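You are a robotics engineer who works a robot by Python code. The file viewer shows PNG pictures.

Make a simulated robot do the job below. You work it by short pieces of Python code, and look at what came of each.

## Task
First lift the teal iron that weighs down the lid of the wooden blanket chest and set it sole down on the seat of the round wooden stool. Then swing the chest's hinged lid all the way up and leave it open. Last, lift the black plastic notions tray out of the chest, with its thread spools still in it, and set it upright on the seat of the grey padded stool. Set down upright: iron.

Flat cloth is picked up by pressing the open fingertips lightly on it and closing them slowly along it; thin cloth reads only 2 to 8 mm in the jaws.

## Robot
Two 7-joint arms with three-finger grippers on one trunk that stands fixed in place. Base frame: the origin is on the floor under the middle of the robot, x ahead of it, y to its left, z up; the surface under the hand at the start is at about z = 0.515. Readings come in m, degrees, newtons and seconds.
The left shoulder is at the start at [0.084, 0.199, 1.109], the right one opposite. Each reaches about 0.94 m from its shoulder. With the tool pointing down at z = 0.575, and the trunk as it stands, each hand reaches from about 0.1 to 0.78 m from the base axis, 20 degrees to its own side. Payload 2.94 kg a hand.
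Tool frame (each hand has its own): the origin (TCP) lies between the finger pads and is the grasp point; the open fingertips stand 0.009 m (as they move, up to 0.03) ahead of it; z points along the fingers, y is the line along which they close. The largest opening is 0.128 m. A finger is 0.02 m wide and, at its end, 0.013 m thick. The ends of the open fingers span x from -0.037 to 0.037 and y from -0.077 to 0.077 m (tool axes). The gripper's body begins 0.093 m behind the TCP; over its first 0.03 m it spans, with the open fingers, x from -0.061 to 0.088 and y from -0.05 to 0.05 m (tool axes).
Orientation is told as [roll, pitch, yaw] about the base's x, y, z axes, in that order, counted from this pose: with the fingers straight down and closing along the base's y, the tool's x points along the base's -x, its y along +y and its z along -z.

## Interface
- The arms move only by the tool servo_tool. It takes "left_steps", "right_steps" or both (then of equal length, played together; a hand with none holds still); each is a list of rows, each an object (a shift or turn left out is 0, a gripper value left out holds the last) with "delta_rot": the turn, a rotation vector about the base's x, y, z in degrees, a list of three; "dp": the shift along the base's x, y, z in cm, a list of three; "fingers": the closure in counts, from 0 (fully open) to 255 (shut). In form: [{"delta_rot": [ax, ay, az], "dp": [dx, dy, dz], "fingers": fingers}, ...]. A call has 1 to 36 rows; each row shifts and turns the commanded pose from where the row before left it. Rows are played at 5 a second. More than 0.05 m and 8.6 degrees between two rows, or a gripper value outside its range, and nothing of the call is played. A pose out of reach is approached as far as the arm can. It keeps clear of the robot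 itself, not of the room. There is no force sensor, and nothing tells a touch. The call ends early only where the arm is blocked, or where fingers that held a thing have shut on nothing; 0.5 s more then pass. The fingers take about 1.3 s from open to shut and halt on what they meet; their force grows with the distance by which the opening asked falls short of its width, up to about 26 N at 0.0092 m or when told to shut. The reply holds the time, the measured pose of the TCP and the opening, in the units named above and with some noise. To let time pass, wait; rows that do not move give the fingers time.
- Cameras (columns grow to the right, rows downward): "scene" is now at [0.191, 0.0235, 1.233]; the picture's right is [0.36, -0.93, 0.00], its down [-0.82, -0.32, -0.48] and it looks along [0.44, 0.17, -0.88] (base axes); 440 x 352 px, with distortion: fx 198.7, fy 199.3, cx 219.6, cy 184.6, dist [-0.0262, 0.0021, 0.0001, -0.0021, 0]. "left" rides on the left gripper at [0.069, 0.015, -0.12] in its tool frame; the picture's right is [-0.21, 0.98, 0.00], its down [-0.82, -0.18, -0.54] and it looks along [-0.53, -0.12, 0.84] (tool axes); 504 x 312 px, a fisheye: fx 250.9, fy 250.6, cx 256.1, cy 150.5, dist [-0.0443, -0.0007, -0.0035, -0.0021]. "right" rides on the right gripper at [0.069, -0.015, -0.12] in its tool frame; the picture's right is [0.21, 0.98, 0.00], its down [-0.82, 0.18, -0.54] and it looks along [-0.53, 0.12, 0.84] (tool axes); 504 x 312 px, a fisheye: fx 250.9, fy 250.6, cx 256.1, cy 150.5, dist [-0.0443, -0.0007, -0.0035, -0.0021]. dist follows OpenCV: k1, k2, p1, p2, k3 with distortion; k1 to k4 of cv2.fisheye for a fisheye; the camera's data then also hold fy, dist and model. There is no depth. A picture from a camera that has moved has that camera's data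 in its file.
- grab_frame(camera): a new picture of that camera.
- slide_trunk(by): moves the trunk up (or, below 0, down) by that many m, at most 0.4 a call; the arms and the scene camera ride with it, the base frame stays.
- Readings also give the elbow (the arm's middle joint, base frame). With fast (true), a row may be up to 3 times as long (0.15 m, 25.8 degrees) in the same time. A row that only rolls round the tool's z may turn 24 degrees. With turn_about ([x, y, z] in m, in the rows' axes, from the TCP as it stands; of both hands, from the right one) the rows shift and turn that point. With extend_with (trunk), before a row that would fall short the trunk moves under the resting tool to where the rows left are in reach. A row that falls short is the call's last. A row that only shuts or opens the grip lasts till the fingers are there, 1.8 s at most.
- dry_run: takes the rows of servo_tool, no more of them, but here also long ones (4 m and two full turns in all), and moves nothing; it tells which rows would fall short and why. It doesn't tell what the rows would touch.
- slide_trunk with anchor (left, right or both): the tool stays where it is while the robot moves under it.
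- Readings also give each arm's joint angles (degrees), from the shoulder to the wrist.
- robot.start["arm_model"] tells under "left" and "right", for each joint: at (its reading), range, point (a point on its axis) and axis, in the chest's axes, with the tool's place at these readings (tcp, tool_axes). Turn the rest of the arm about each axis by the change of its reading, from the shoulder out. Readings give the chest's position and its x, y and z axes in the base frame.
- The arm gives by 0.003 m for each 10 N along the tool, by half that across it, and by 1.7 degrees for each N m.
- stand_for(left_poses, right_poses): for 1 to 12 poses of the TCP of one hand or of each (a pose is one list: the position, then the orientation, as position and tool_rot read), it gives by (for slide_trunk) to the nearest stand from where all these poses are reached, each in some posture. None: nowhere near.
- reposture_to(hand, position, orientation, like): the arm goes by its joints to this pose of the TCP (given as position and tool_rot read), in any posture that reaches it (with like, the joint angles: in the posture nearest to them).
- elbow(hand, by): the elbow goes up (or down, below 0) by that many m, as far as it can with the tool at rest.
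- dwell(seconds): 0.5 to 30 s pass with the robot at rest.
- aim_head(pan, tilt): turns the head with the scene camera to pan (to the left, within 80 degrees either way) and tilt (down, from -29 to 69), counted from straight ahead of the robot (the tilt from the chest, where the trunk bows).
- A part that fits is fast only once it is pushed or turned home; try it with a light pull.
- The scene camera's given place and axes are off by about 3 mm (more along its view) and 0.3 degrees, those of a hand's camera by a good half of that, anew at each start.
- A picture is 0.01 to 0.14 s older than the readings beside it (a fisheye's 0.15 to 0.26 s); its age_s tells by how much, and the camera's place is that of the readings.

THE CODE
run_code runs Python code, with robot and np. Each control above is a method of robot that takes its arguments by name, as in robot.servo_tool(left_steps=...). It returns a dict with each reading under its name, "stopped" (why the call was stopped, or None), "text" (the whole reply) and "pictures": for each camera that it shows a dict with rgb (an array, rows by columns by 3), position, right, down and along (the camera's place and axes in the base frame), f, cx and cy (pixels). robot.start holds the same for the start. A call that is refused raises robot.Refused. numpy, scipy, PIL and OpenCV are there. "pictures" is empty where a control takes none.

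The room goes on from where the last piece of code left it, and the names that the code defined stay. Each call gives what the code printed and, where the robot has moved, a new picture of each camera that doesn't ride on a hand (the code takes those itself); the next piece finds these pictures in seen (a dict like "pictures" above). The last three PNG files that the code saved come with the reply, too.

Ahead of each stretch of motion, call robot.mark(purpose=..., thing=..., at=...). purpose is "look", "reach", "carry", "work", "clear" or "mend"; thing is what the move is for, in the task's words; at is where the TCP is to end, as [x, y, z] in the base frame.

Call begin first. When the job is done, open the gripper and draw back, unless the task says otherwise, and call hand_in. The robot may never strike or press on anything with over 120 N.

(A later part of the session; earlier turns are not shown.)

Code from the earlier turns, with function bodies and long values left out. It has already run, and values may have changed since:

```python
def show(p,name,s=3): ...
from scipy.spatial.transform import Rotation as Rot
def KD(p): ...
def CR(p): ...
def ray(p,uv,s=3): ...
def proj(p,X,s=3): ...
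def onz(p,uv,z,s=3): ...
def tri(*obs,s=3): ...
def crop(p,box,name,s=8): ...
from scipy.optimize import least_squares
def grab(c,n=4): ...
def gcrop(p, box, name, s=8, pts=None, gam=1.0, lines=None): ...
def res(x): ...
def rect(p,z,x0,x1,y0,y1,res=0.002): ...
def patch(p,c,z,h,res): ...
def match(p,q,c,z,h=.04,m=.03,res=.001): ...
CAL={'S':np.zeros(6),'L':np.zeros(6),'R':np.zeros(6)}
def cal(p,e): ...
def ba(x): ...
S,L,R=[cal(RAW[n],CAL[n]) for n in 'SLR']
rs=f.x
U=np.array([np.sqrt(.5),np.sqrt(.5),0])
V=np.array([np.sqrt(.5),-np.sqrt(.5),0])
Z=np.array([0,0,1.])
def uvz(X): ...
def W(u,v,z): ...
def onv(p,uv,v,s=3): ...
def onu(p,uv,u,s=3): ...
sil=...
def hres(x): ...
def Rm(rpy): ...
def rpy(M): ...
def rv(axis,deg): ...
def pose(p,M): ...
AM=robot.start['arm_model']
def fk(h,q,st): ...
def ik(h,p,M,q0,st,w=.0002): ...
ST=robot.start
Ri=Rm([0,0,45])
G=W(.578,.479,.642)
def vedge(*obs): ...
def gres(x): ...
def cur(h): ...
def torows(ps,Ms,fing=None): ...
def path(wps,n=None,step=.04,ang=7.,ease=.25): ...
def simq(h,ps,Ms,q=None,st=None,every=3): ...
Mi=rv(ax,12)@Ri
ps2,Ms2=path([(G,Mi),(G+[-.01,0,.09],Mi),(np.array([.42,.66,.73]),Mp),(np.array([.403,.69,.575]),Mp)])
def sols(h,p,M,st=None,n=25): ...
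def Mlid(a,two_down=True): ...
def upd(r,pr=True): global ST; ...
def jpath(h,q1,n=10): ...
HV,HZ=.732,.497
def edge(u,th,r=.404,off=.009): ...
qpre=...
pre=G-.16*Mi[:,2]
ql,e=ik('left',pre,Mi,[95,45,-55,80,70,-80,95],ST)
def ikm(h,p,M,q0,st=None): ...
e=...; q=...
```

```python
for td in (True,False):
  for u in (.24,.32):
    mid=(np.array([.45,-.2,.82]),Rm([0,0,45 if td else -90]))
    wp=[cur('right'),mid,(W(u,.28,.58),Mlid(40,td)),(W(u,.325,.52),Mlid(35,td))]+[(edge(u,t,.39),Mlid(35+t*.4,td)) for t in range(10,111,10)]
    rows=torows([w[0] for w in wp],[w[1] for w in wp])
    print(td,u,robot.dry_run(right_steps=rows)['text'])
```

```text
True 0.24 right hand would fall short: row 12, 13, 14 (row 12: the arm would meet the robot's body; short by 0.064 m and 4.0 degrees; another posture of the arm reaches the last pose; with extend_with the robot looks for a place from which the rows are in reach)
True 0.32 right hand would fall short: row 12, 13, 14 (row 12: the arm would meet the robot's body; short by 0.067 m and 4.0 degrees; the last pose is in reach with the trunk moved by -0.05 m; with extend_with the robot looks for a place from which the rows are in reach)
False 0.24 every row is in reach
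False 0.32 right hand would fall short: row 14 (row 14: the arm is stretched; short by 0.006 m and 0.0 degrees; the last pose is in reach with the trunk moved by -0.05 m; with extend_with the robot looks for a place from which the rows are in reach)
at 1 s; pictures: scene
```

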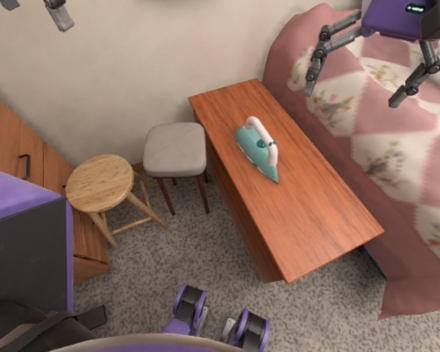

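```python
def fl(p): return [float(v) for v in p]
def go(h,wps,fing=None,dry=False,**k):
    ps,Ms=path([cur(h)]+wps,**k);n=len(ps)-1
    f=None
    if fing is not None: f=[fing]*n if np.isscalar(fing) else fing(n)
    rows=torows(ps,Ms,f)
    t=robot.dry_run(**{h+'_steps':rows})['text'];print(n,'rows:',t)
    if dry or 'every row' not in t: return None
    return upd(robot.servo_tool(**{h+'_steps':rows}))
mid=np.array([.44,-.2,.82])
robot.mark(purpose='reach',thing="chest's hinged lid",at=fl(mid))
r=go('right',[(mid,Rm([0,0,-100]))],ang=8.3,ease=.15)
robot.mark(purpose='reach',thing='teal iron',at=fl(G))
upd(robot.reposture_to(hand='left',position=fl(pre),orientation=fl(rpy(Mi)),like=fl(ql)))
L1=cal(grab('left'),CAL['L']);R1=cal(grab('right'),CAL['R'])
hp=[W(u,.479,.642) for u in (.52,.578,.62)]+[[0.6923,0.027,0.6561],[0.705,0.0156,0.6549],[0.6287,-0.0478,0.5266]]
gcrop(L1,(0,0,1512,936),'a.png',3,np.array(hp));show(R1,'b.png')
```

```text
15 rows: every row is in reach
t: 4.4
left_position: [0.4231, 0.4149, 1.078]
left_tool_rot: [0.0, -0.1, 0.0]
left_width: 0.128
left_joint angles: [-10.0, 101.9, 75.7, 108.2, 111.0, -114.8, 31.8]
left_elbow: [0.1518, 0.551, 1.1659]
right_position: [0.4415, -0.1995, 0.8213]
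right_tool_rot: [-0.2, 0.2, -100.1]
right_width: 0.1277
right_joint angles: [90.9, 87.9, -59.6, 135.6, -93.0, 83.1, -8.6]
right_elbow: [0.3069, -0.5068, 1.097]
right joints allow a turn about the tool's z of: [180.0, -160.0]
trunk travel left (down, up): [-0.293, 0.254]
chest position: [0.0735, -0.0001, 1.0927]
chest axes: [[0.8217, 0.0001, -0.5699], [-0.0001, 1.0, 0.0001], [0.5699, 0.0, 0.8217]]
head pan, tilt: [21.3, 61.5]
Traceback (most recent call last):
  File "code16", line 15, in <module>
    upd(robot.reposture_to(hand='left',position=fl(pre),orientation=fl(rpy(Mi)),like=fl(ql)))
        ~~~~~~~~~~~~~~~~~~^^^^^^^^^^^^^^^^^^^^^^^^^^^^^^^^^^^^^^^^^^^^^^^^^^^^^^^^^^^^^^^^^^
Refused: it found no way there; nothing moved
at 4 s; pictures: scene
```

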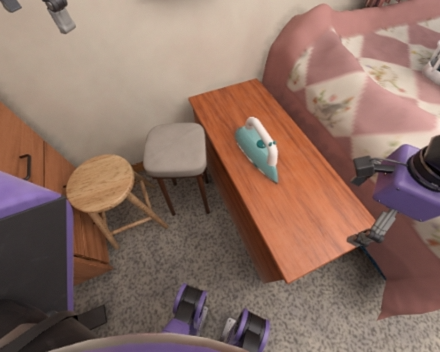

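```python
q0=np.array(ST['left_joint angles'])
for t in (.9,.8,.7,.6,.5):
    q=q0+(ql-q0)*t;p,M,_=fk('left',q,ST)
    p[2]=max(p[2],.82)
    try:
        upd(robot.reposture_to(hand='left',position=fl(p),orientation=fl(rpy(M)),like=fl(q)));print(t,q);break
    except robot.Refused as e: print(t,e)
```

```text
0.9 it found no way there; nothing moved
0.8 it found no way there; nothing moved
0.7 it found no way there; nothing moved
t: 7.4
left_position: [0.594, 0.3459, 0.8199]
left_tool_rot: [-12.6, 10.5, 47.5]
left_width: 0.128
left_joint angles: [56.1, 70.1, -3.5, 94.7, 83.9, -99.2, 73.1]
left_elbow: [0.2738, 0.5019, 0.9549]
right_position: [0.4415, -0.1995, 0.8213]
right_tool_rot: [-0.3, 0.2, -100.1]
right_width: 0.1277
right_joint angles: [91.7, 88.2, -60.0, 135.7, -92.6, 83.1, -8.8]
right_elbow: [0.3061, -0.5085, 1.1007]
trunk travel left (down, up): [-0.293, 0.254]
chest position: [0.0744, 0.0004, 1.092]
chest axes: [[0.8206, 0.0, -0.5716], [0.0001, 1.0, 0.0], [0.5716, -0.0001, 0.8206]]
head pan, tilt: [21.3, 61.5]
0.6 [ 56.1322  70.035   -3.9209  94.2865  84.0077 -99.098   72.8386]
at 7 s; pictures: scene
```

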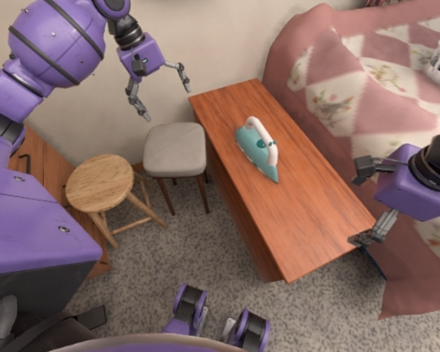

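```python
L1=cal(grab('left'),CAL['L']);R1=cal(grab('right'),CAL['R']);S1=cal(grab('scene'),CAL['S'])
hp=[W(u,.479,.642) for u in (.52,.578,.62)]+[[0.6923,0.027,0.6561],[0.705,0.0156,0.6549],[0.6287,-0.0478,0.5266]]
gcrop(L1,(0,0,1512,936),'a.png',3,np.array(hp));show(R1,'b.png')
for lean,az in ((12,0),(12,30),(8,0),(8,45),(5,0),(15,45)):
  Mi=rv(rv(Z,az)@np.array([0,-1.,0]),lean)@Ri
  for yw in (20,45):
    Mp=rv(Z,yw)@Mi
    wp=[cur('left'),(G-.13*Mi[:,2],Mi),(G,Mi),(G+[-.01,0,.1],Mi),(np.array([.42,.66,.73]),Mp),(np.array([.403,.69,.575]),Mp)]
    print(lean,az,yw,robot.dry_run(left_steps=torows([w[0] for w in wp],[w[1] for w in wp]))['text'])
```

```text
12 0 20 left hand would fall short: row 1, 2, 3, 4 (row 1: the arm would meet the robot's body; short by 0.305 m and 20.0 degrees; another posture of the arm reaches the last pose; with extend_with the robot looks for a place from which the rows are in reach)
12 0 45 left hand would fall short: row 1, 2, 3, 4 (row 1: the arm would meet the robot's body; short by 0.305 m and 20.0 degrees; another posture of the arm reaches the last pose; with extend_with the robot looks for a place from which the rows are in reach)
12 30 20 left hand would fall short: row 1, 2, 3, 4 (row 1: the arm would meet the robot's body; short by 0.318 m and 24.0 degrees; another posture of the arm reaches the last pose; with extend_with the robot looks for a place from which the rows are in reach)
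12 30 45 left hand would fall short: row 1, 2, 3, 4 (row 1: the arm would meet the robot's body; short by 0.318 m and 24.0 degrees; another posture of the arm reaches the last pose; with extend_with the robot looks for a place from which the rows are in reach)
8 0 20 left hand would fall short: row 1, 2, 3, 4 (row 1: the arm would meet the robot's body; short by 0.308 m and 17.0 degrees; another posture of the arm reaches the last pose; with extend_with the robot looks for a place from which the rows are in reach)
8 0 45 left hand would fall short: row 1, 2, 3, 4 (row 1: the arm would meet the robot's body; short by 0.308 m and 17.0 degrees; another posture of the arm reaches the last pose; with extend_with the robot looks for a place from which the rows are in reach)
8 45 20 left hand would fall short: row 1, 2, 3, 4 (row 1: the arm would meet the robot's body; short by 0.323 m and 22.0 degrees; another posture of the arm reaches the last pose; with extend_with the robot looks for a place from which the rows are in reach)
8 45 45 left hand would fall short: row 1, 2, 3, 4 (row 1: the arm would meet the robot's body; short by 0.323 m and 22.0 degrees; another posture of the arm reaches the last pose; with extend_with the robot looks for a place from which the rows are in reach)
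5 0 20 left hand would fall short: row 1, 2, 3, 4 (row 1: the arm would meet the robot's body; short by 0.311 m and 17.0 degrees; another posture of the arm reaches the last pose; with extend_with the robot looks for a place from which the rows are in reach)
5 0 45 left hand would fall short: row 1, 2, 3, 4 (row 1: the arm would meet the robot's body; short by 0.311 m and 17.0 degrees; another posture of the arm reaches the last pose; with extend_with the robot looks for a place from which the rows are in reach)
15 45 20 left hand would fall short: row 1, 2, 3, 4 (row 1: the arm would meet the robot's body; short by 0.328 m and 28.0 degrees; another posture of the arm reaches the last pose; with extend_with the robot looks for a place from which the rows are in reach)
15 45 45 left hand would fall short: row 1, 2, 3, 4 (row 1: the arm would meet the robot's body; short by 0.328 m and 28.0 degrees; another posture of the arm reaches the last pose; with extend_with the robot looks for a place from which the rows are in reach)
at 7 s; pictures: scene, a.png, b.png
```

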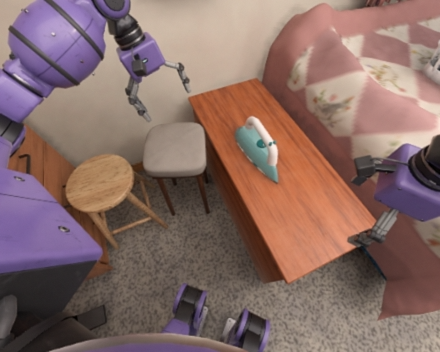

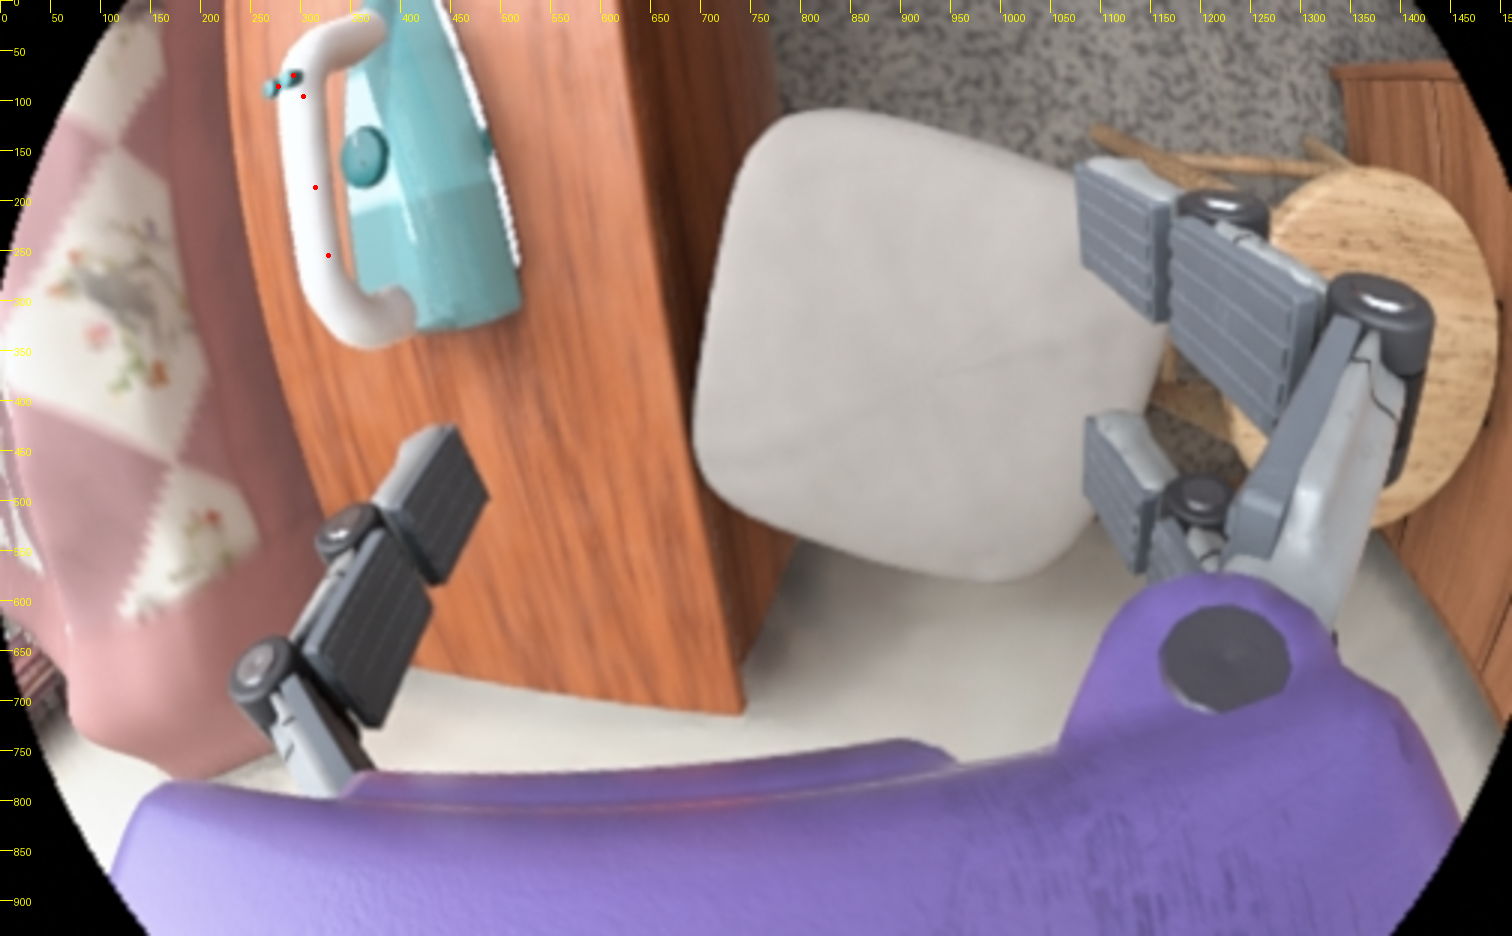

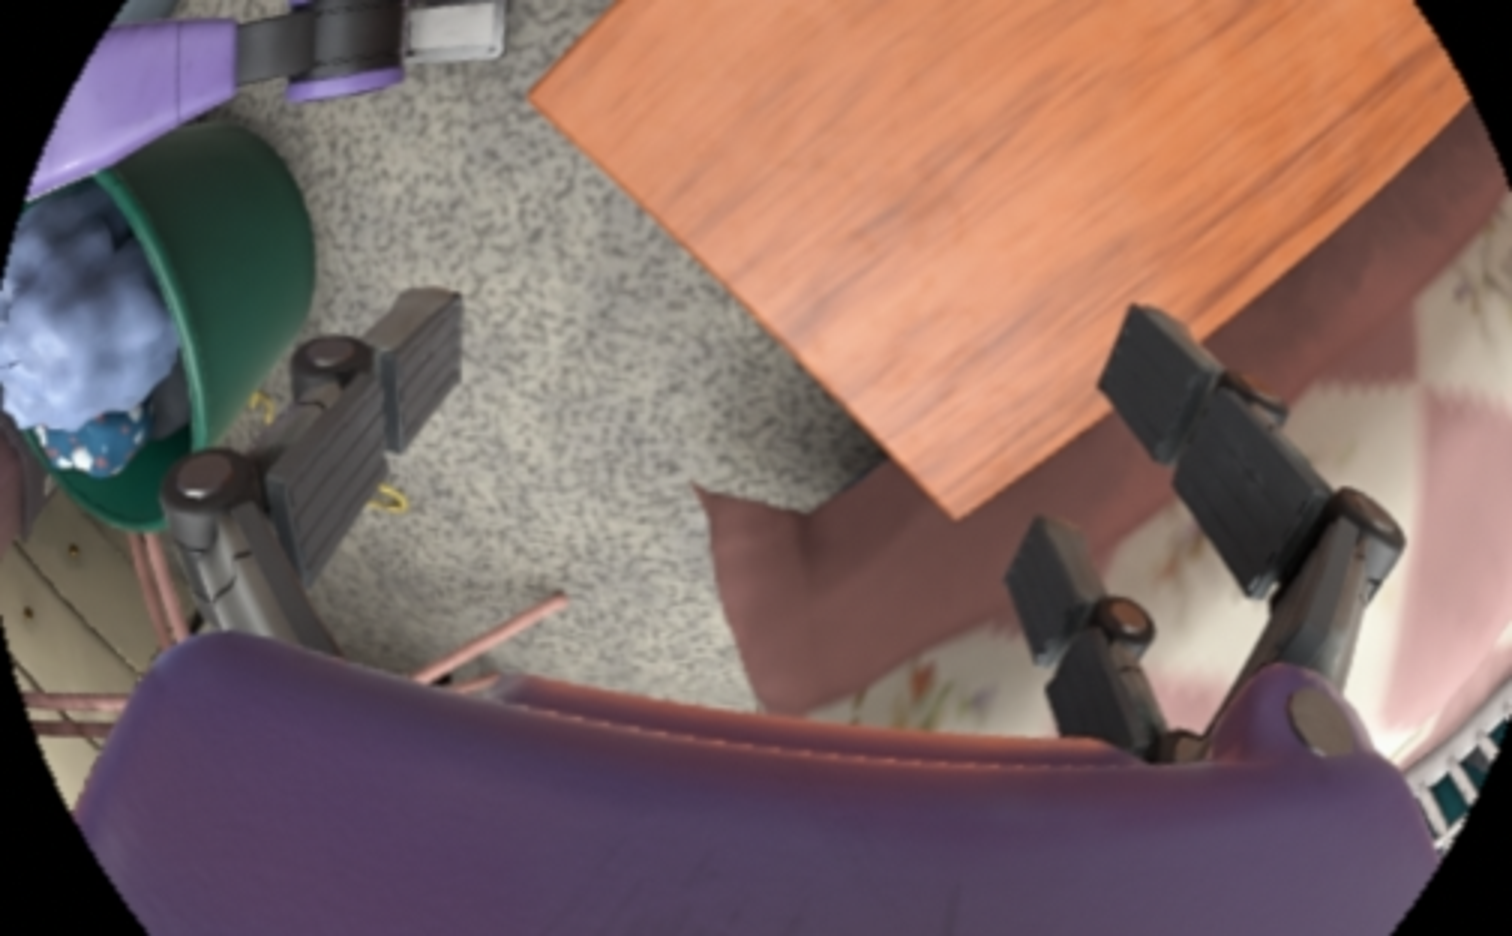

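```python
Mi=rv([0,-1.,0],12)@Ri
ps,Ms=path([cur('left'),(G-.13*Mi[:,2],Mi),(G,Mi)],n=20,ease=0)
print(robot.dry_run(left_steps=torows(ps,Ms))['text']);simq('left',ps,Ms,every=1)
Mi2=rv([0,-1.,0],12)@Rm([0,0,-135])
ps,Ms=path([cur('left'),(np.array([.66,.2,.8]),Rm([0,0,-45])),(G-.13*Mi2[:,2],Mi2),(G,Mi2)],n=30,ease=0)
print(robot.dry_run(left_steps=torows(ps,Ms))['text']);simq('left',ps,Ms,every=2)
```

```text
left hand would fall short: row 1, 2, 3, 4, 5, 6, 7, 8, 9, 10, 11, 12, 13, 14, 15 (row 1: the arm would meet the robot's body; short by 0.032 m and 1.0 degrees; another posture of the arm reaches the last pose; with extend_with the robot looks for a place from which the rows are in reach)
0 [0.594 0.346 0.82 ] [ 56.  70.  -4.  95.  84. -99.  73.] err 0.000 elbow [0.27 0.5  0.96]
1 [0.606 0.313 0.82 ] [  60.   67.   -7.   96.   81. -100.   77.] err 0.000 elbow [0.29 0.49 0.95]
2 [0.617 0.282 0.819] [  64.   65.  -11.   97.   78. -100.   81.] err 0.000 elbow [0.31 0.47 0.94]
3 [0.628 0.252 0.817] [  68.   62.  -14.   98.   75. -101.   84.] err 0.000 elbow [0.33 0.45 0.94]
4 [0.639 0.223 0.815] [  72.   59.  -18.   97.   72. -101.   86.] err 0.000 elbow [0.35 0.44 0.93]
5 [0.649 0.197 0.813] [  75.   56.  -21.   97.   69. -101.   88.] err 0.000 elbow [0.36 0.42 0.93]
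6 [0.659 0.172 0.81 ] [  77.   53.  -24.   96.   66. -101.   90.] err 0.000 elbow [0.38 0.4  0.93]
7 [0.668 0.15  0.807] [  80.   50.  -26.   94.   63. -101.   91.] err 0.000 elbow [0.39 0.38 0.93]
8 [0.677 0.13  0.803] [  82.   48.  -28.   93.   61. -101.   92.] err 0.000 elbow [0.4  0.36 0.93]
9 [0.685 0.113 0.798] [  84.   46.  -31.   91.   59. -101.   92.] err 0.000 elbow [0.41 0.35 0.93]
10 [0.693 0.098 0.793] [  85.   44.  -32.   89.   57. -100.   92.] err 0.000 elbow [0.42 0.33 0.93]
11 [0.701 0.086 0.788] [  87.   42.  -34.   87.   55. -100.   93.] err 0.000 elbow [0.42 0.32 0.93]
12 [0.707 0.077 0.782] [ 88.  41. -36.  85.  53. -99.  92.] err 0.000 elbow [0.43 0.31 0.93]
13 [0.714 0.072 0.776] [ 88.  40. -37.  83.  51. -98.  92.] err 0.000 elbow [0.43 0.3  0.93]
14 [0.72 0.07 0.77] [ 89.  39. -38.  82.  50. -97.  92.] err 0.000 elbow [0.43 0.3  0.93]
15 [0.726 0.07  0.759] [ 89.  38. -39.  80.  49. -96.  91.] err 0.000 elbow [0.43 0.29 0.93]
16 [0.731 0.07  0.743] [ 88.  37. -39.  78.  48. -94.  90.] err 0.000 elbow [0.43 0.29 0.92]
17 [0.736 0.07  0.721] [ 88.  36. -40.  75.  47. -91.  89.] err 0.000 elbow [0.43 0.29 0.92]
18 [0.74  0.07  0.696] [ 87.  35. -41.  72.  46. -88.  88.] err 0.000 elbow [0.43 0.28 0.91]
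19 [0.744 0.07  0.669] [ 86.  34. -42.  68.  45. -84.  86.] err 0.000 elbow [0.42 0.27 0.9 ]
20 [0.747 0.07  0.642] [ 85.  32. -43.  64.  45. -81.  85.] err 0.000 elbow [0.42 0.26 0.89]
left hand would fall short: row 1, 2, 3, 4, 5, 6, 7, 8, 9, 10, 11, 12, 13, 14, 15, 16, 17, 18, 19, 20, 21, 22, 23, 24, 25, 26, 27, 28, 29, 30 (row 1: the arm would meet the robot's body; short by 0.011 m and 6.0 degrees; another posture of the arm reaches the last pose; with extend_with the robot looks for a place from which the rows are in reach)
0 [0.594 0.346 0.82 ] [ 56.  70.  -4.  95.  84. -99.  73.] err 0.000 elbow [0.27 0.5  0.96]
2 [0.604 0.324 0.818] [  62.   68.   -9.   94.   82. -101.   62.] err 0.000 elbow [0.3  0.49 0.96]
4 [0.614 0.302 0.815] [  67.   66.  -14.   93.   80. -103.   51.] err 0.000 elbow [0.32 0.47 0.96]
6 [0.623 0.281 0.813] [  71.   64.  -19.   92.   78. -104.   40.] err 0.000 elbow [0.34 0.46 0.96]
8 [0.633 0.259 0.81 ] [  75.   62.  -23.   91.   75. -105.   29.] err 0.000 elbow [0.36 0.44 0.96]
10 [0.643 0.238 0.806] [  79.   60.  -28.   90.   73. -105.   18.] err 0.000 elbow [0.37 0.43 0.96]
12 [0.652 0.217 0.803] [  82.   58.  -32.   90.   71. -105.    6.] err 0.000 elbow [0.39 0.41 0.96]
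14 [0.662 0.196 0.799] [  85.   56.  -36.   89.   68. -104.   -5.] err 0.000 elbow [0.4  0.4  0.97]
16 [0.67  0.173 0.796] [  88.   54.  -39.   88.   67. -103.  -16.] err 0.000 elbow [0.41 0.38 0.97]
18 [0.679 0.147 0.794] [  90.   51.  -42.   88.   65. -101.  -27.] err 0.000 elbow [0.42 0.36 0.97]
20 [0.687 0.121 0.791] [ 92.  49. -46.  87.  64. -99. -39.] err 0.000 elbow [0.43 0.35 0.97]
22 [0.695 0.097 0.787] [ 94.  48. -48.  86.  62. -97. -51.] err 0.000 elbow [0.44 0.34 0.98]
24 [0.705 0.08  0.781] [ 95.  46. -51.  84.  62. -94. -63.] err 0.000 elbow [0.44 0.33 0.98]
26 [0.716 0.071 0.773] [ 96.  46. -53.  83.  61. -90. -77.] err 0.000 elbow [0.45 0.32 0.98]
28 [0.73  0.07  0.738] [ 95.  44. -55.  78.  60. -85. -84.] err 0.000 elbow [0.45 0.31 0.97]
30 [0.747 0.07  0.642] [ 92.  37. -58.  64.  56. -74. -89.] err 0.000 elbow [0.44 0.28 0.93]
at 7 s; pictures: scene
```

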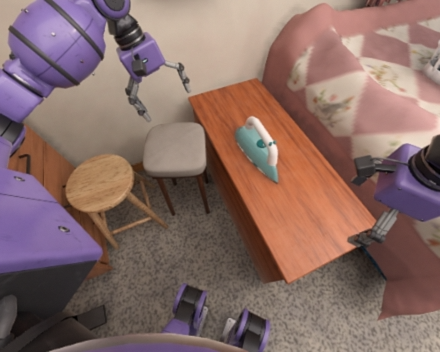

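```python
p0,M0=cur('left');q0=np.array(ST['left_joint angles'])
for k in ('dp','delta_rot'):
  for i in range(3):
    for s in (1,-1):
        v=np.zeros(3);v[i]=s*(3 if k=='dp' else 7)
        t=robot.dry_run(left_steps=[{k:fl(v)}])['text']
        q,e=ik('left',p0+(v/100 if k=='dp' else 0),M0 if k=='dp' else Rot.from_rotvec(v,degrees=True).as_matrix()@M0,q0,ST)
        print(k,v,q.round(0),t[:90])
print(robot.dry_run(left_steps=[{'dp':[0,0,0]}])['text'])
```

```text
dp [3. 0. 0.] [  63.   68.   -7.   88.   82. -100.   70.] left hand would fall short: row 1 (row 1: the arm would meet the robot's body; short by 0.
dp [-3.  0.  0.] [ 50.  72.   1. 101.  86. -99.  75.] every row is in reach
dp [0. 3. 0.] [ 55.  72.  -2.  91.  85. -99.  69.] every row is in reach
dp [ 0. -3.  0.] [ 58.  68.  -6.  97.  83. -99.  77.] left hand would fall short: row 1 (row 1: the arm would meet the robot's body; short by 0.
dp [0. 0. 3.] [  59.   71.   -3.   95.   86. -102.   74.] left hand would fall short: row 1 (row 1: the arm would meet the robot's body; short by 0.
dp [ 0.  0. -3.] [ 54.  68.  -5.  94.  82. -97.  72.] every row is in reach
delta_rot [7. 0. 0.] [  59.   71.   -8.   97.   79. -101.   76.] left hand would fall short: row 1 (row 1: the arm would meet the robot's body; short by 0.
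delta_rot [-7.  0.  0.] [ 54.  69.  -0.  91.  88. -98.  70.] every row is in reach
delta_rot [0. 7. 0.] [  62.   69.   -8.   89.   85. -106.   73.] left hand would fall short: row 1 (row 1: the arm would meet the robot's body; short by 0.
delta_rot [ 0. -7.  0.] [ 50.  70.   1. 100.  81. -93.  73.] every row is in reach
delta_rot [0. 0. 7.] [ 55.  70.  -2.  96.  83. -98.  80.] every row is in reach
delta_rot [ 0.  0. -7.] [  58.   70.   -5.   93.   85. -101.   66.] left hand would fall short: row 1 (row 1: the arm would meet the robot's body; short by 0.
every row is in reach
at 7 s; pictures: scene
```

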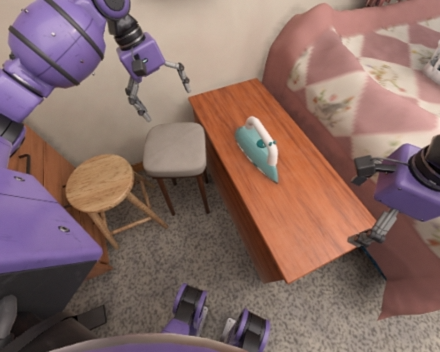

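```python
upd(robot.aim_head(pan=0,tilt=60),False)
ps,Ms=path([cur('left'),(G-.13*Mi[:,2],Mi),(G,Mi)],n=20,ease=0)
print(robot.dry_run(left_steps=torows(ps,Ms))['text'])
```

```text
every row is in reach
at 10 s; pictures: scene
```

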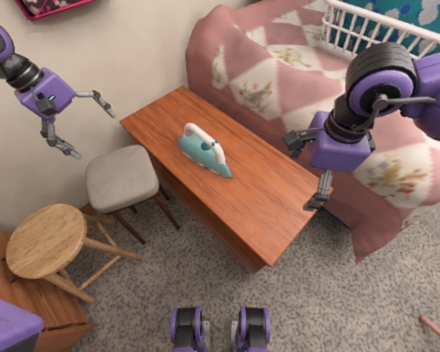

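```python
S2=cal(grab('scene'),CAL['S'])
print(tri((S,(807.5,441.5)),(R,(876,344)),(L1,(290,78))),tri((S,(819,437.5)),(R,(856,356)),(L1,(270,90))),tri((S,(781,441)),(L,(509,487)),(L1,(363,157))))
print(tri((S,(569,304)),(L,(932,534)),(R,(1154,577)),(L1,(741,716))))
sil+=[(L1,(281,150)),(L1,(294,250)),(L1,(327,150)),(L1,(337,240))]
f=least_squares(hres,[.478,.635,.478,.635,.014]);print(f.x,f.fun)
for lean,az in ((12,0),(10,45),(8,0),(5,0),(5,45)):
  Mi=rv(rv(Z,az)@np.array([0,-1.,0]),lean)@Ri
  for yw in (0,20,45):
    Mp=rv(Z,yw)@Mi
    wp=[cur('left'),(G-.13*Mi[:,2],Mi),(G,Mi),(G+[-.01,0,.1],Mi),(np.array([.42,.66,.73]),Mp),(np.array([.403,.69,.575]),Mp)]
    print(lean,az,yw,robot.dry_run(left_steps=torows([w[0] for w in wp],[w[1] for w in wp]))['text'][:150])
circ=np.array([[rs[0]+rs[3]*np.cos(a),rs[1]+rs[3]*np.sin(a),rs[2]] for a in np.linspace(0,6.28,40)])
gcrop(L1,(1050,50,1512,600),'a.png',5,circ);gcrop(L1,(220,0,580,380),'b.png',8);gcrop(S2,(0,300,900,950),'c.png',4,circ)
```

```text
(array([0.6926, 0.0269, 0.6569]), [0.0008, 0.0011, 0.0015]) (array([0.7046, 0.0151, 0.6582]), [0.002, 0.0013, 0.0031]) (array([0.736 , 0.0613, 0.5958]), [0.0025, 0.0001, 0.0024])
(array([0.9656, 0.5055, 0.5149]), [0.0022, 0.0014, 0.0006, 0.004])
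[0.4786 0.6457 0.4799 0.6471 0.0146] [-0.0008 -0.0001  0.0015  0.002   0.0003 -0.001   0.0014  0.0005 -0.0005
 -0.0018 -0.0004  0.0017  0.0002  0.0013 -0.0011 -0.0032]
12 0 0 every row is in reach
12 0 20 every row is in reach
12 0 45 every row is in reach
10 45 0 left hand would fall short: row 1 (row 1: the arm would meet the robot's body; short by 0.023 m and 2.0 degrees; another posture of the arm reaches th
10 45 20 left hand would fall short: row 1 (row 1: the arm would meet the robot's body; short by 0.023 m and 2.0 degrees; another posture of the arm reaches th
10 45 45 left hand would fall short: row 1 (row 1: the arm would meet the robot's body; short by 0.023 m and 2.0 degrees; another posture of the arm reaches th
8 0 0 every row is in reach
8 0 20 every row is in reach
8 0 45 every row is in reach
5 0 0 every row is in reach
5 0 20 every row is in reach
5 0 45 every row is in reach
5 45 0 left hand would fall short: row 1 (row 1: the arm would meet the robot's body; short by 0.02 m and 1.0 degrees; another posture of the arm reaches the
5 45 20 left hand would fall short: row 1 (row 1: the arm would meet the robot's body; short by 0.02 m and 1.0 degrees; another posture of the arm reaches the
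5 45 45 left hand would fall short: row 1 (row 1: the arm would meet the robot's body; short by 0.02 m and 1.0 degrees; another posture of the arm reaches the
at 10 s; pictures: scene, a.png, b.png, c.png
```

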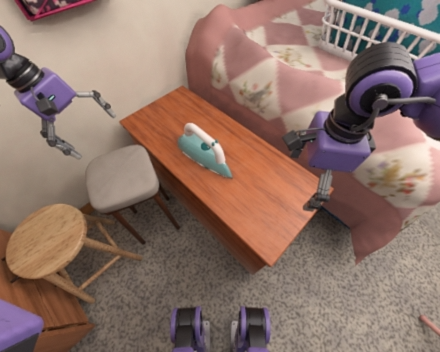

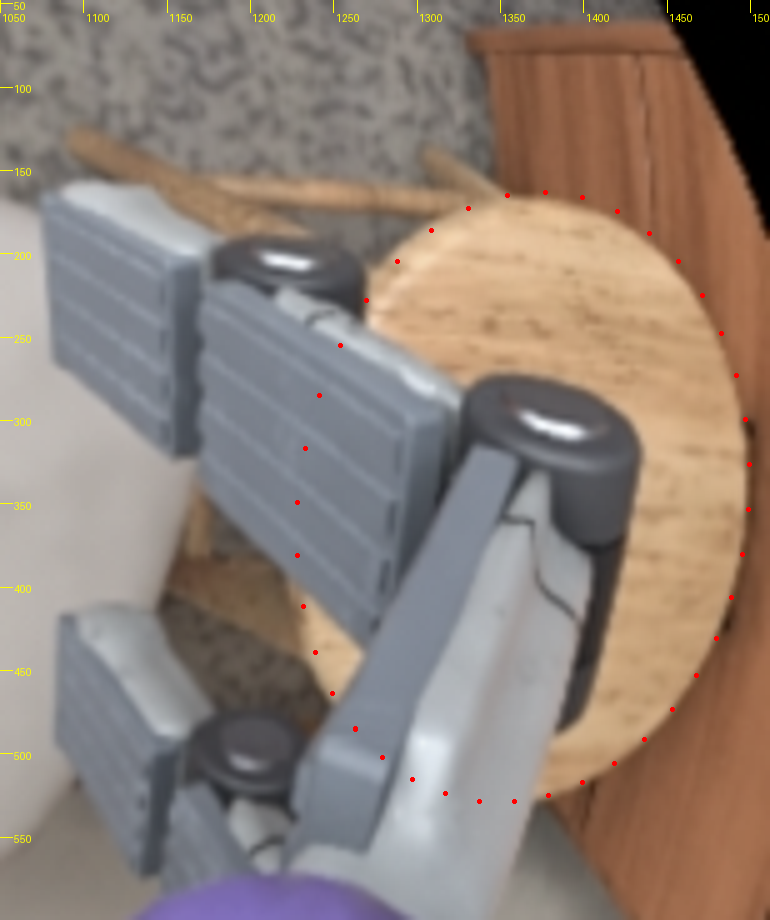

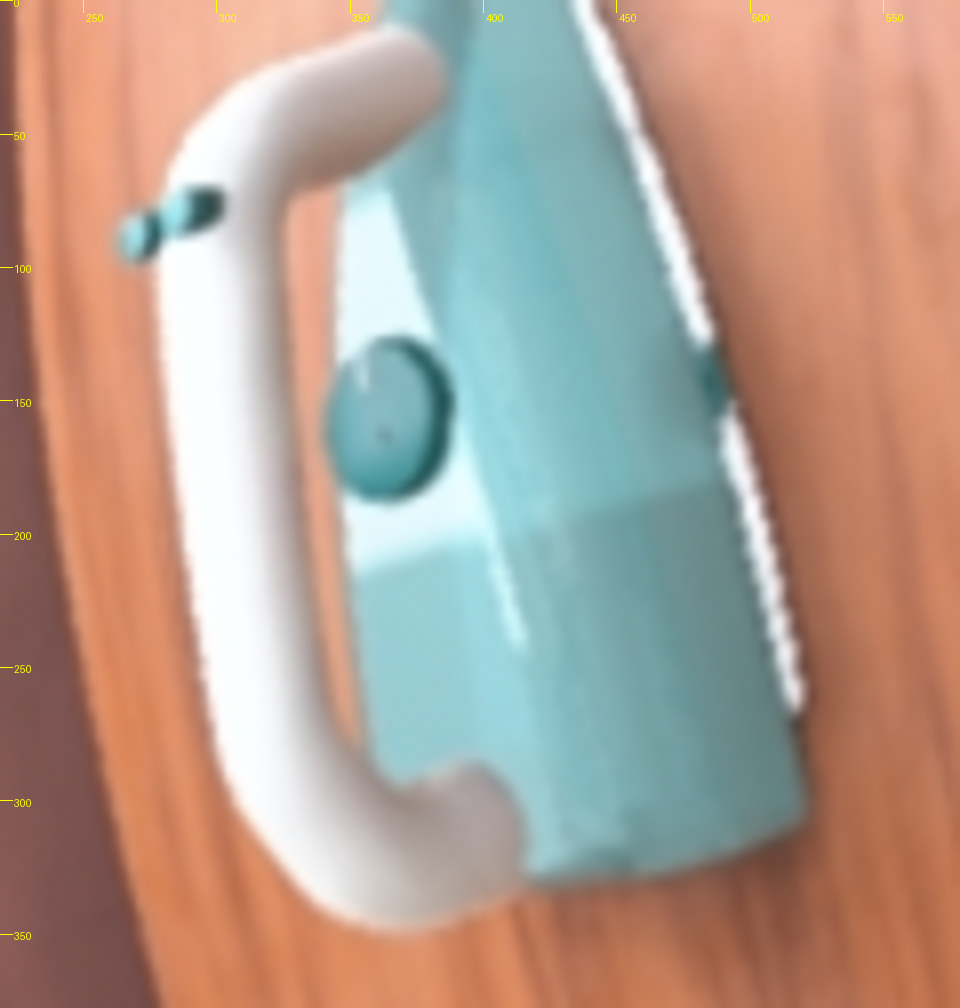

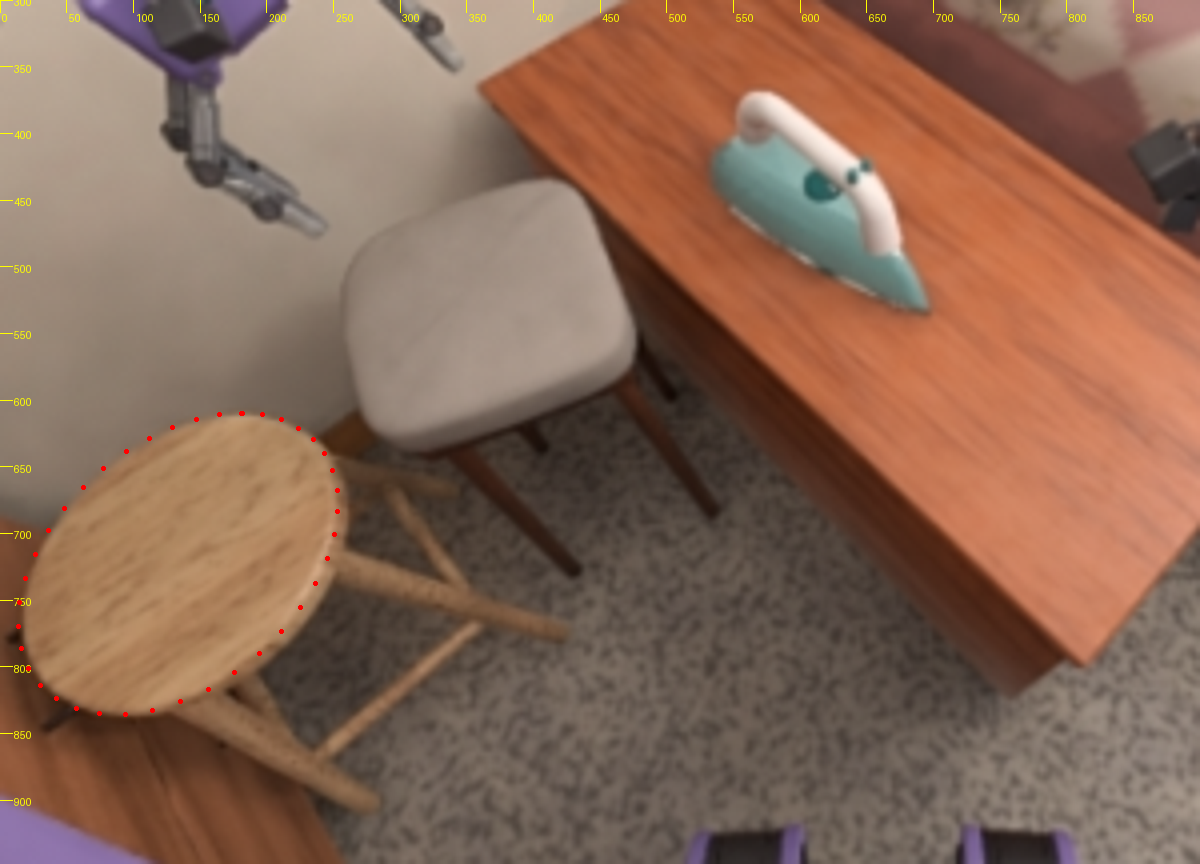

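```python
Mi=rv([0,-1.,0],6)@Ri
G=W(.575,.479,.647)
robot.mark(purpose='reach',thing='teal iron',at=fl(G))
r=go('left',[(np.array([.69,.14,.78]),Mi),(G-.085*Mi[:,2],Mi)],fing=90,ang=8)
L2=cal(grab('left'),CAL['L'])
hp=[W(u,.479,.645) for u in (.52,.575,.62)]+[[0.6926,0.027,0.657],[0.705,0.0151,0.658]]
gcrop(L2,(0,0,1512,936),'a.png',3,np.array(hp))
```

```text
12 rows: every row is in reach
t: 12.3
left_position: [0.7363, 0.0675, 0.7317]
left_tool_rot: [-4.0, -3.9, 45.3]
left_width: 0.0835
left_joint angles: [91.1, 33.9, -38.6, 67.7, 50.9, -95.7, 85.0]
left_elbow: [0.443, 0.2634, 0.9274]
right_position: [0.4416, -0.1996, 0.8212]
right_tool_rot: [-0.3, 0.2, -100.1]
right_width: 0.1277
right_joint angles: [91.6, 88.2, -59.9, 135.7, -92.6, 83.1, -8.8]
right_elbow: [0.3061, -0.5085, 1.1007]
left joints allow a turn about the tool's z of: [70.0, -130.0]
trunk travel left (down, up): [-0.293, 0.254]
chest position: [0.0746, 0.0004, 1.092]
chest axes: [[0.8205, 0.0, -0.5717], [0.0, 1.0, 0.0001], [0.5717, -0.0001, 0.8205]]
head pan, tilt: [0.0, 59.9]
at 12 s; pictures: scene, a.png
```

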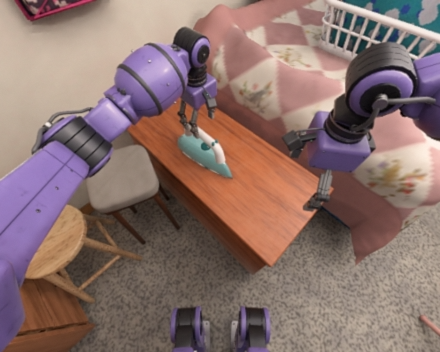

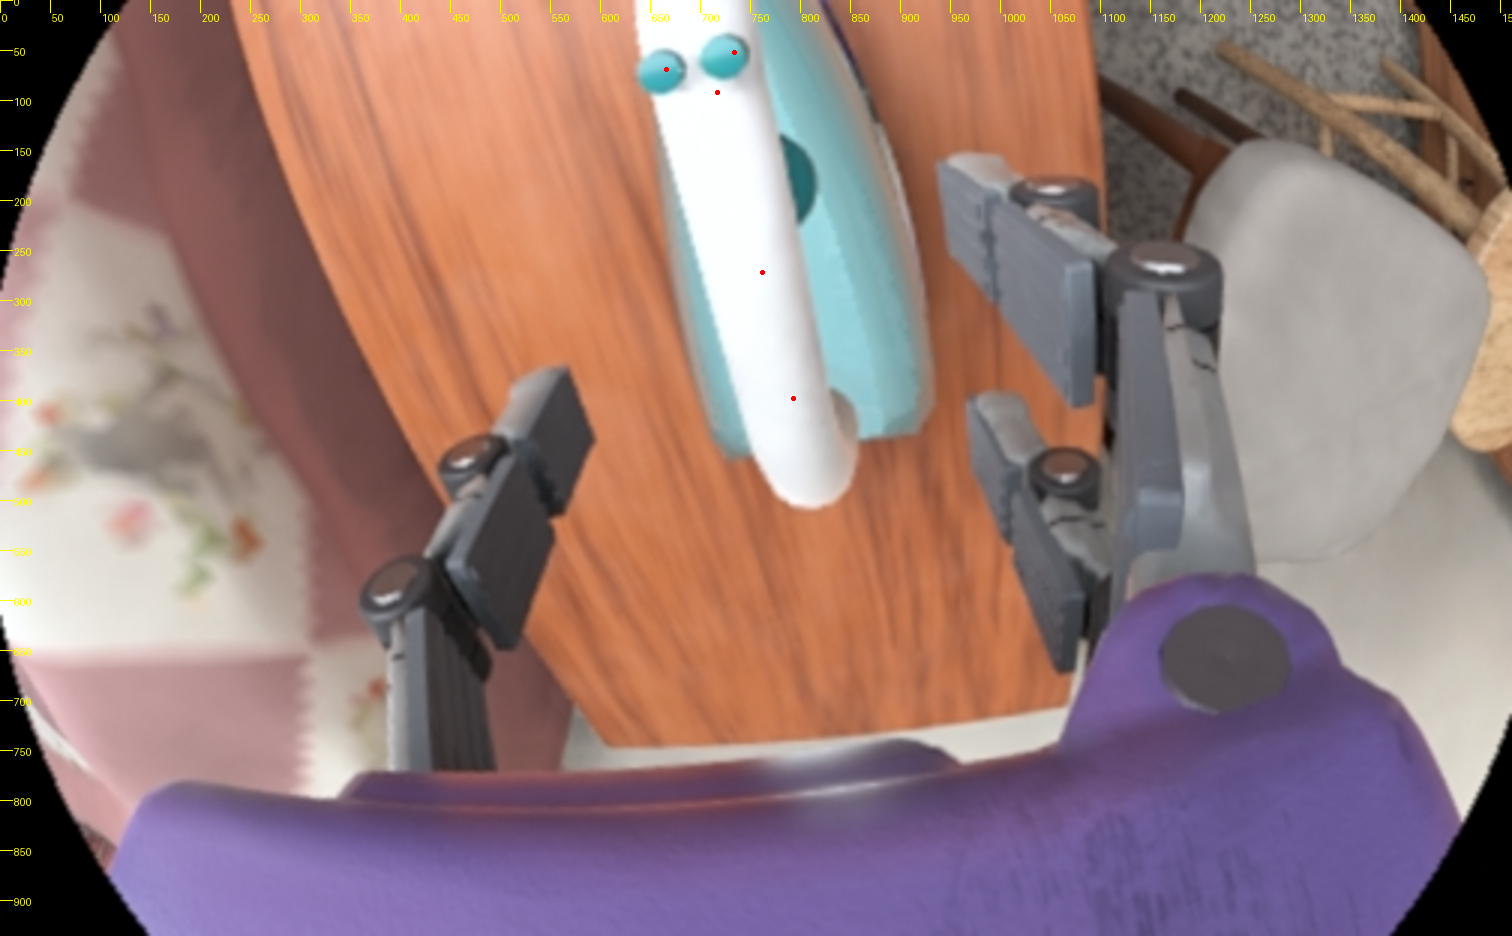

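```python
G=W(.574,.4805,.646)
robot.mark(purpose='reach',thing='teal iron',at=fl(G))
ps,Ms=path([cur('left'),(G,Mi)],n=5)
upd(robot.servo_tool(left_steps=torows(ps,Ms)+[{'fingers':255}]))
L3=cal(grab('left'),CAL['L']);show(L3,'a.png')
```

```text
t: 14.7
left_position: [0.7435, 0.0672, 0.6455]
left_tool_rot: [-4.3, -4.3, 45.0]
left_width: 0.0285
left_joint angles: [88.5, 30.0, -41.7, 57.5, 48.3, -84.8, 81.3]
left_elbow: [0.433, 0.2457, 0.9032]
right_position: [0.4415, -0.1996, 0.8212]
right_tool_rot: [-0.3, 0.2, -100.1]
right_width: 0.1277
right_joint angles: [91.7, 88.2, -59.9, 135.8, -92.5, 83.1, -8.8]
right_elbow: [0.3061, -0.5085, 1.1007]
left joints allow a turn about the tool's z of: [70.0, -130.0]
trunk travel left (down, up): [-0.293, 0.254]
chest position: [0.0748, 0.0001, 1.0914]
chest axes: [[0.8201, 0.0, -0.5722], [0.0, 1.0, 0.0001], [0.5722, -0.0001, 0.8201]]
head pan, tilt: [0.0, 59.9]
at 15 s; pictures: scene, a.png
```

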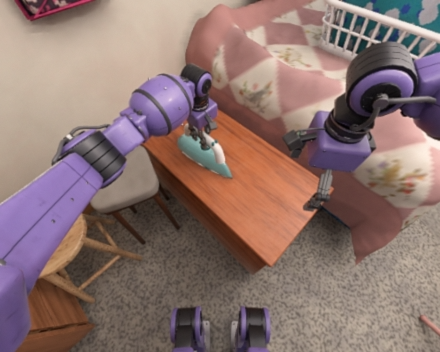

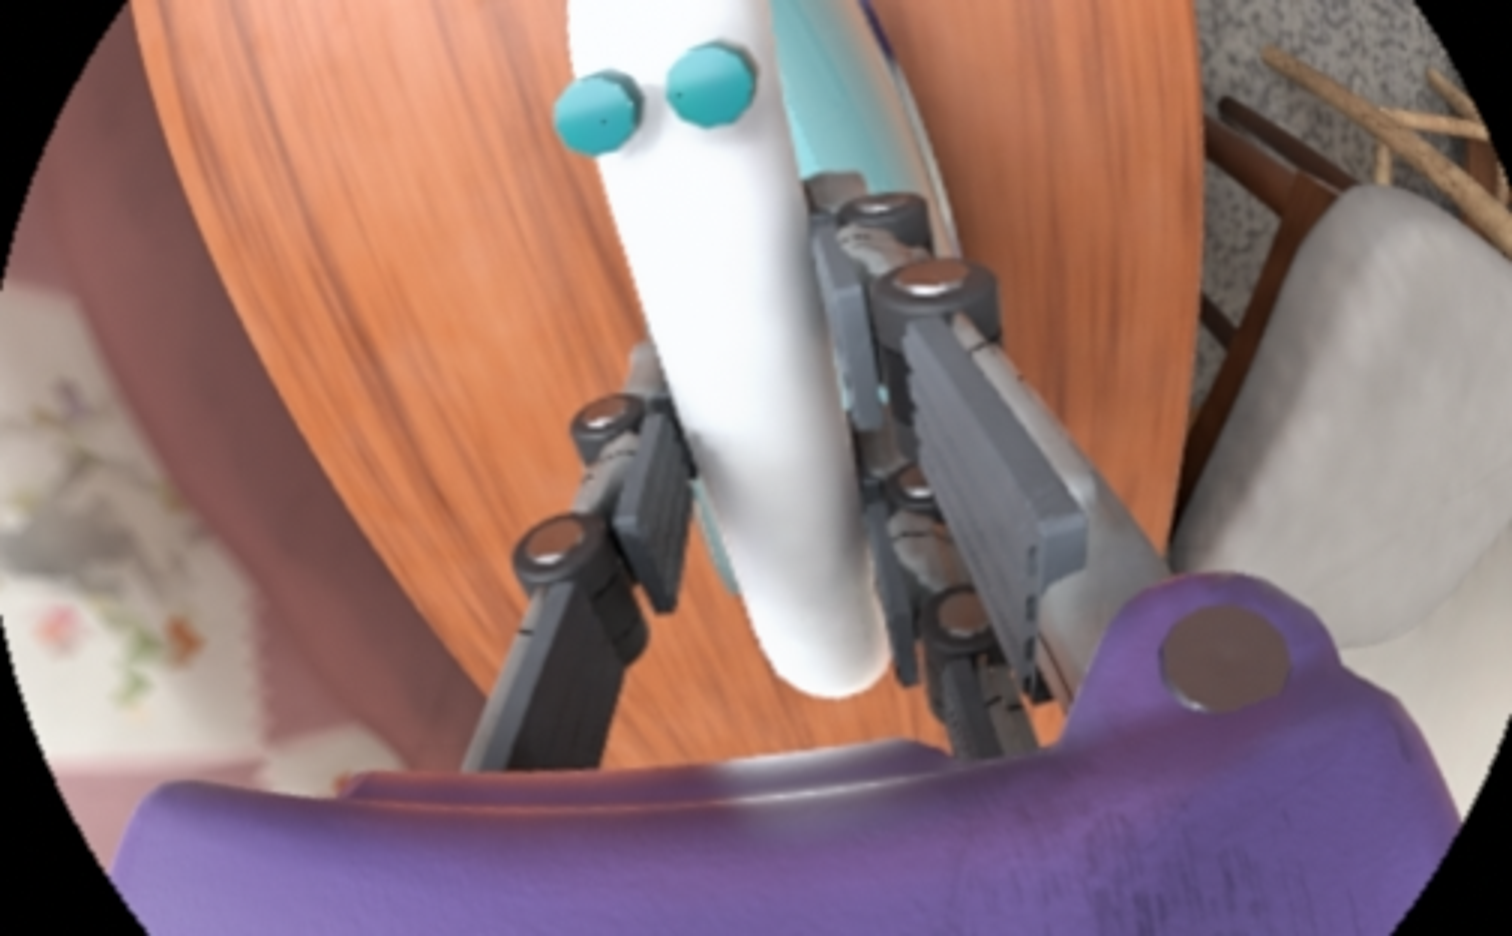

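```python
Mp=rv(Z,10)@Mi
PL=np.array([.403,.680,0])+.016*(rv(Z,10)@U)+Z*(.45+.131)
robot.mark(purpose='carry',thing='teal iron',at=fl(PL))
r=go('left',[(G+[-.003,.003,.04],Mi),(G+[-.025,.04,.095],Mi)],step=.025)
L4=cal(grab('left'),CAL['L']);show(L4,'a.png')
```

```text
7 rows: every row is in reach
t: 16.7
left_position: [0.7219, 0.1052, 0.7408]
left_tool_rot: [-4.4, -4.4, 45.1]
left_width: 0.0285
left_joint angles: [87.9, 39.7, -37.4, 75.3, 53.1, -96.9, 85.7]
left_elbow: [0.43, 0.303, 0.9299]
right_position: [0.4415, -0.1994, 0.8218]
right_tool_rot: [-0.3, 0.2, -100.1]
right_width: 0.1277
right_joint angles: [91.7, 88.2, -59.9, 135.7, -92.5, 83.1, -8.8]
right_elbow: [0.3061, -0.5085, 1.1007]
left joints allow a turn about the tool's z of: [60.0, -140.0]
trunk travel left (down, up): [-0.293, 0.254]
chest position: [0.0749, 0.0001, 1.092]
chest axes: [[0.82, -0.0001, -0.5724], [0.0, 1.0, -0.0001], [0.5724, 0.0001, 0.82]]
head pan, tilt: [0.0, 59.9]
at 17 s; pictures: scene, a.png
```

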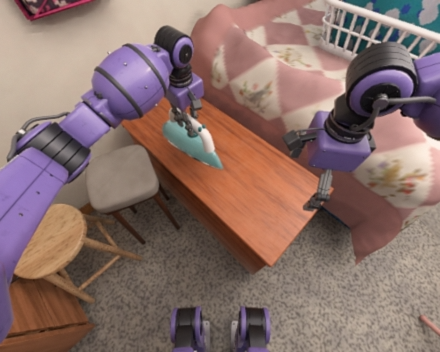

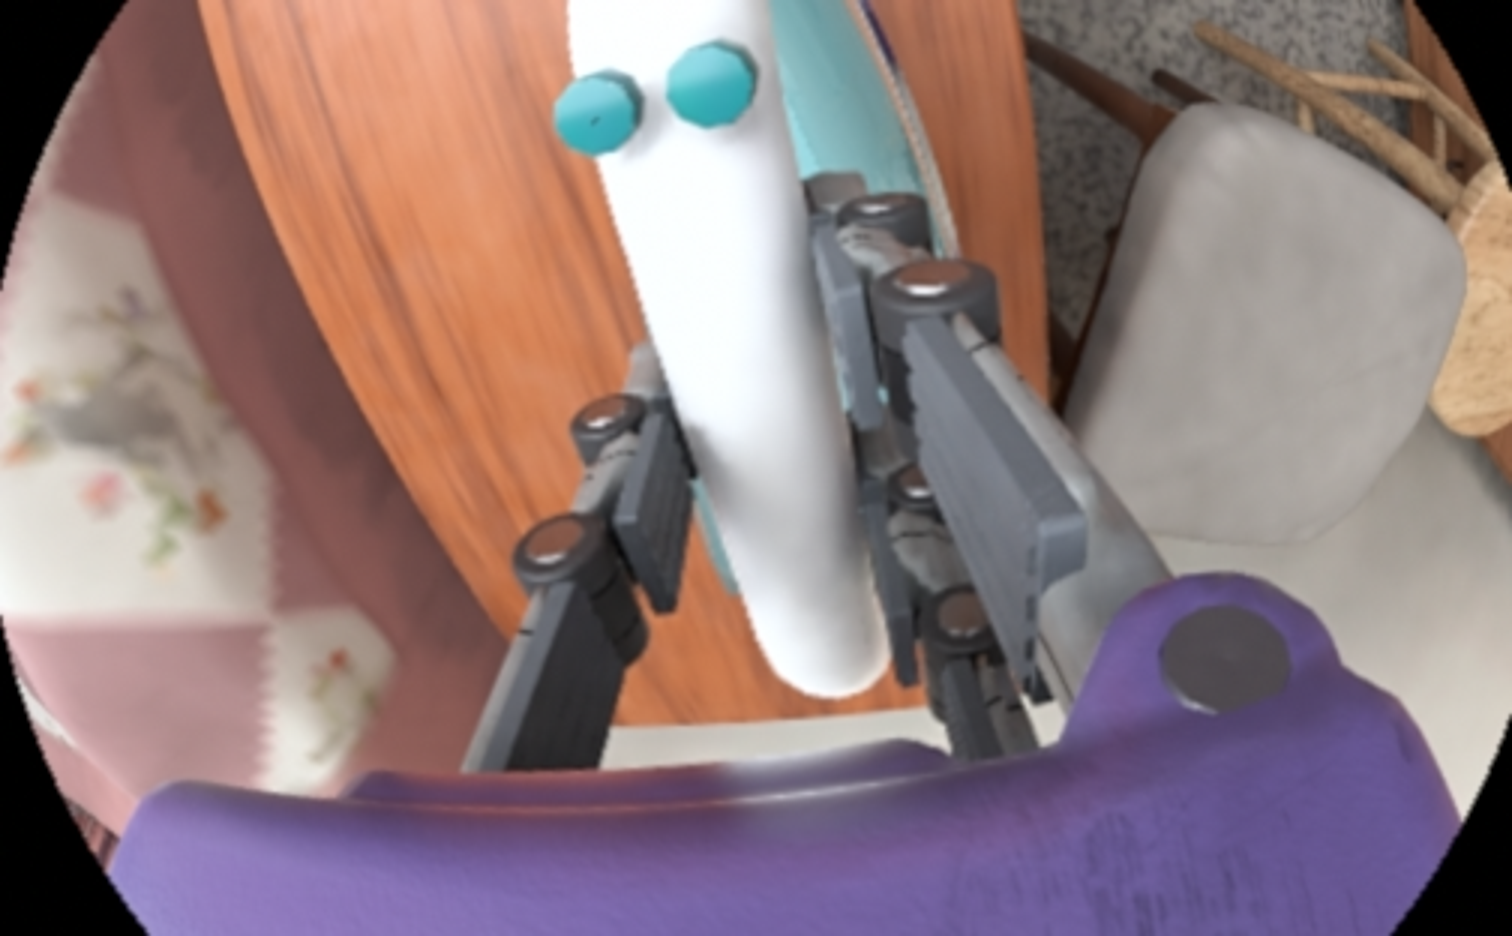

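```python
r=go('left',[(np.array([.56,.42,.745]),rv(Z,5)@Mi),(np.array([.44,.645,.71]),Mp),(PL+.05*Z,Mp)],step=.04)
L5=cal(grab('left'),CAL['L']);gcrop(L5,(0,0,1512,936),'a.png',3,circ)
```

```text
25 rows: every row is in reach
t: 22.3
left_position: [0.4125, 0.6932, 0.6313]
left_tool_rot: [-3.9, -4.3, 55.3]
left_width: 0.0285
left_joint angles: [10.3, 74.2, 13.1, 70.5, 79.6, -67.1, 34.6]
left_elbow: [0.0998, 0.5478, 0.9742]
right_position: [0.4424, -0.1982, 0.8214]
right_tool_rot: [-0.3, 0.1, -100.1]
right_width: 0.1277
right_joint angles: [91.6, 88.2, -59.9, 135.7, -92.6, 83.1, -8.8]
right_elbow: [0.3061, -0.5085, 1.1007]
left joints allow a turn about the tool's z of: [200.0, -140.0]
trunk travel left (down, up): [-0.293, 0.254]
chest position: [0.0749, 0.0015, 1.0918]
chest axes: [[0.8202, -0.0005, -0.5721], [0.0, 1.0, -0.0009], [0.5721, 0.0008, 0.8202]]
head pan, tilt: [0.0, 59.9]
at 22 s; pictures: scene, a.png
```

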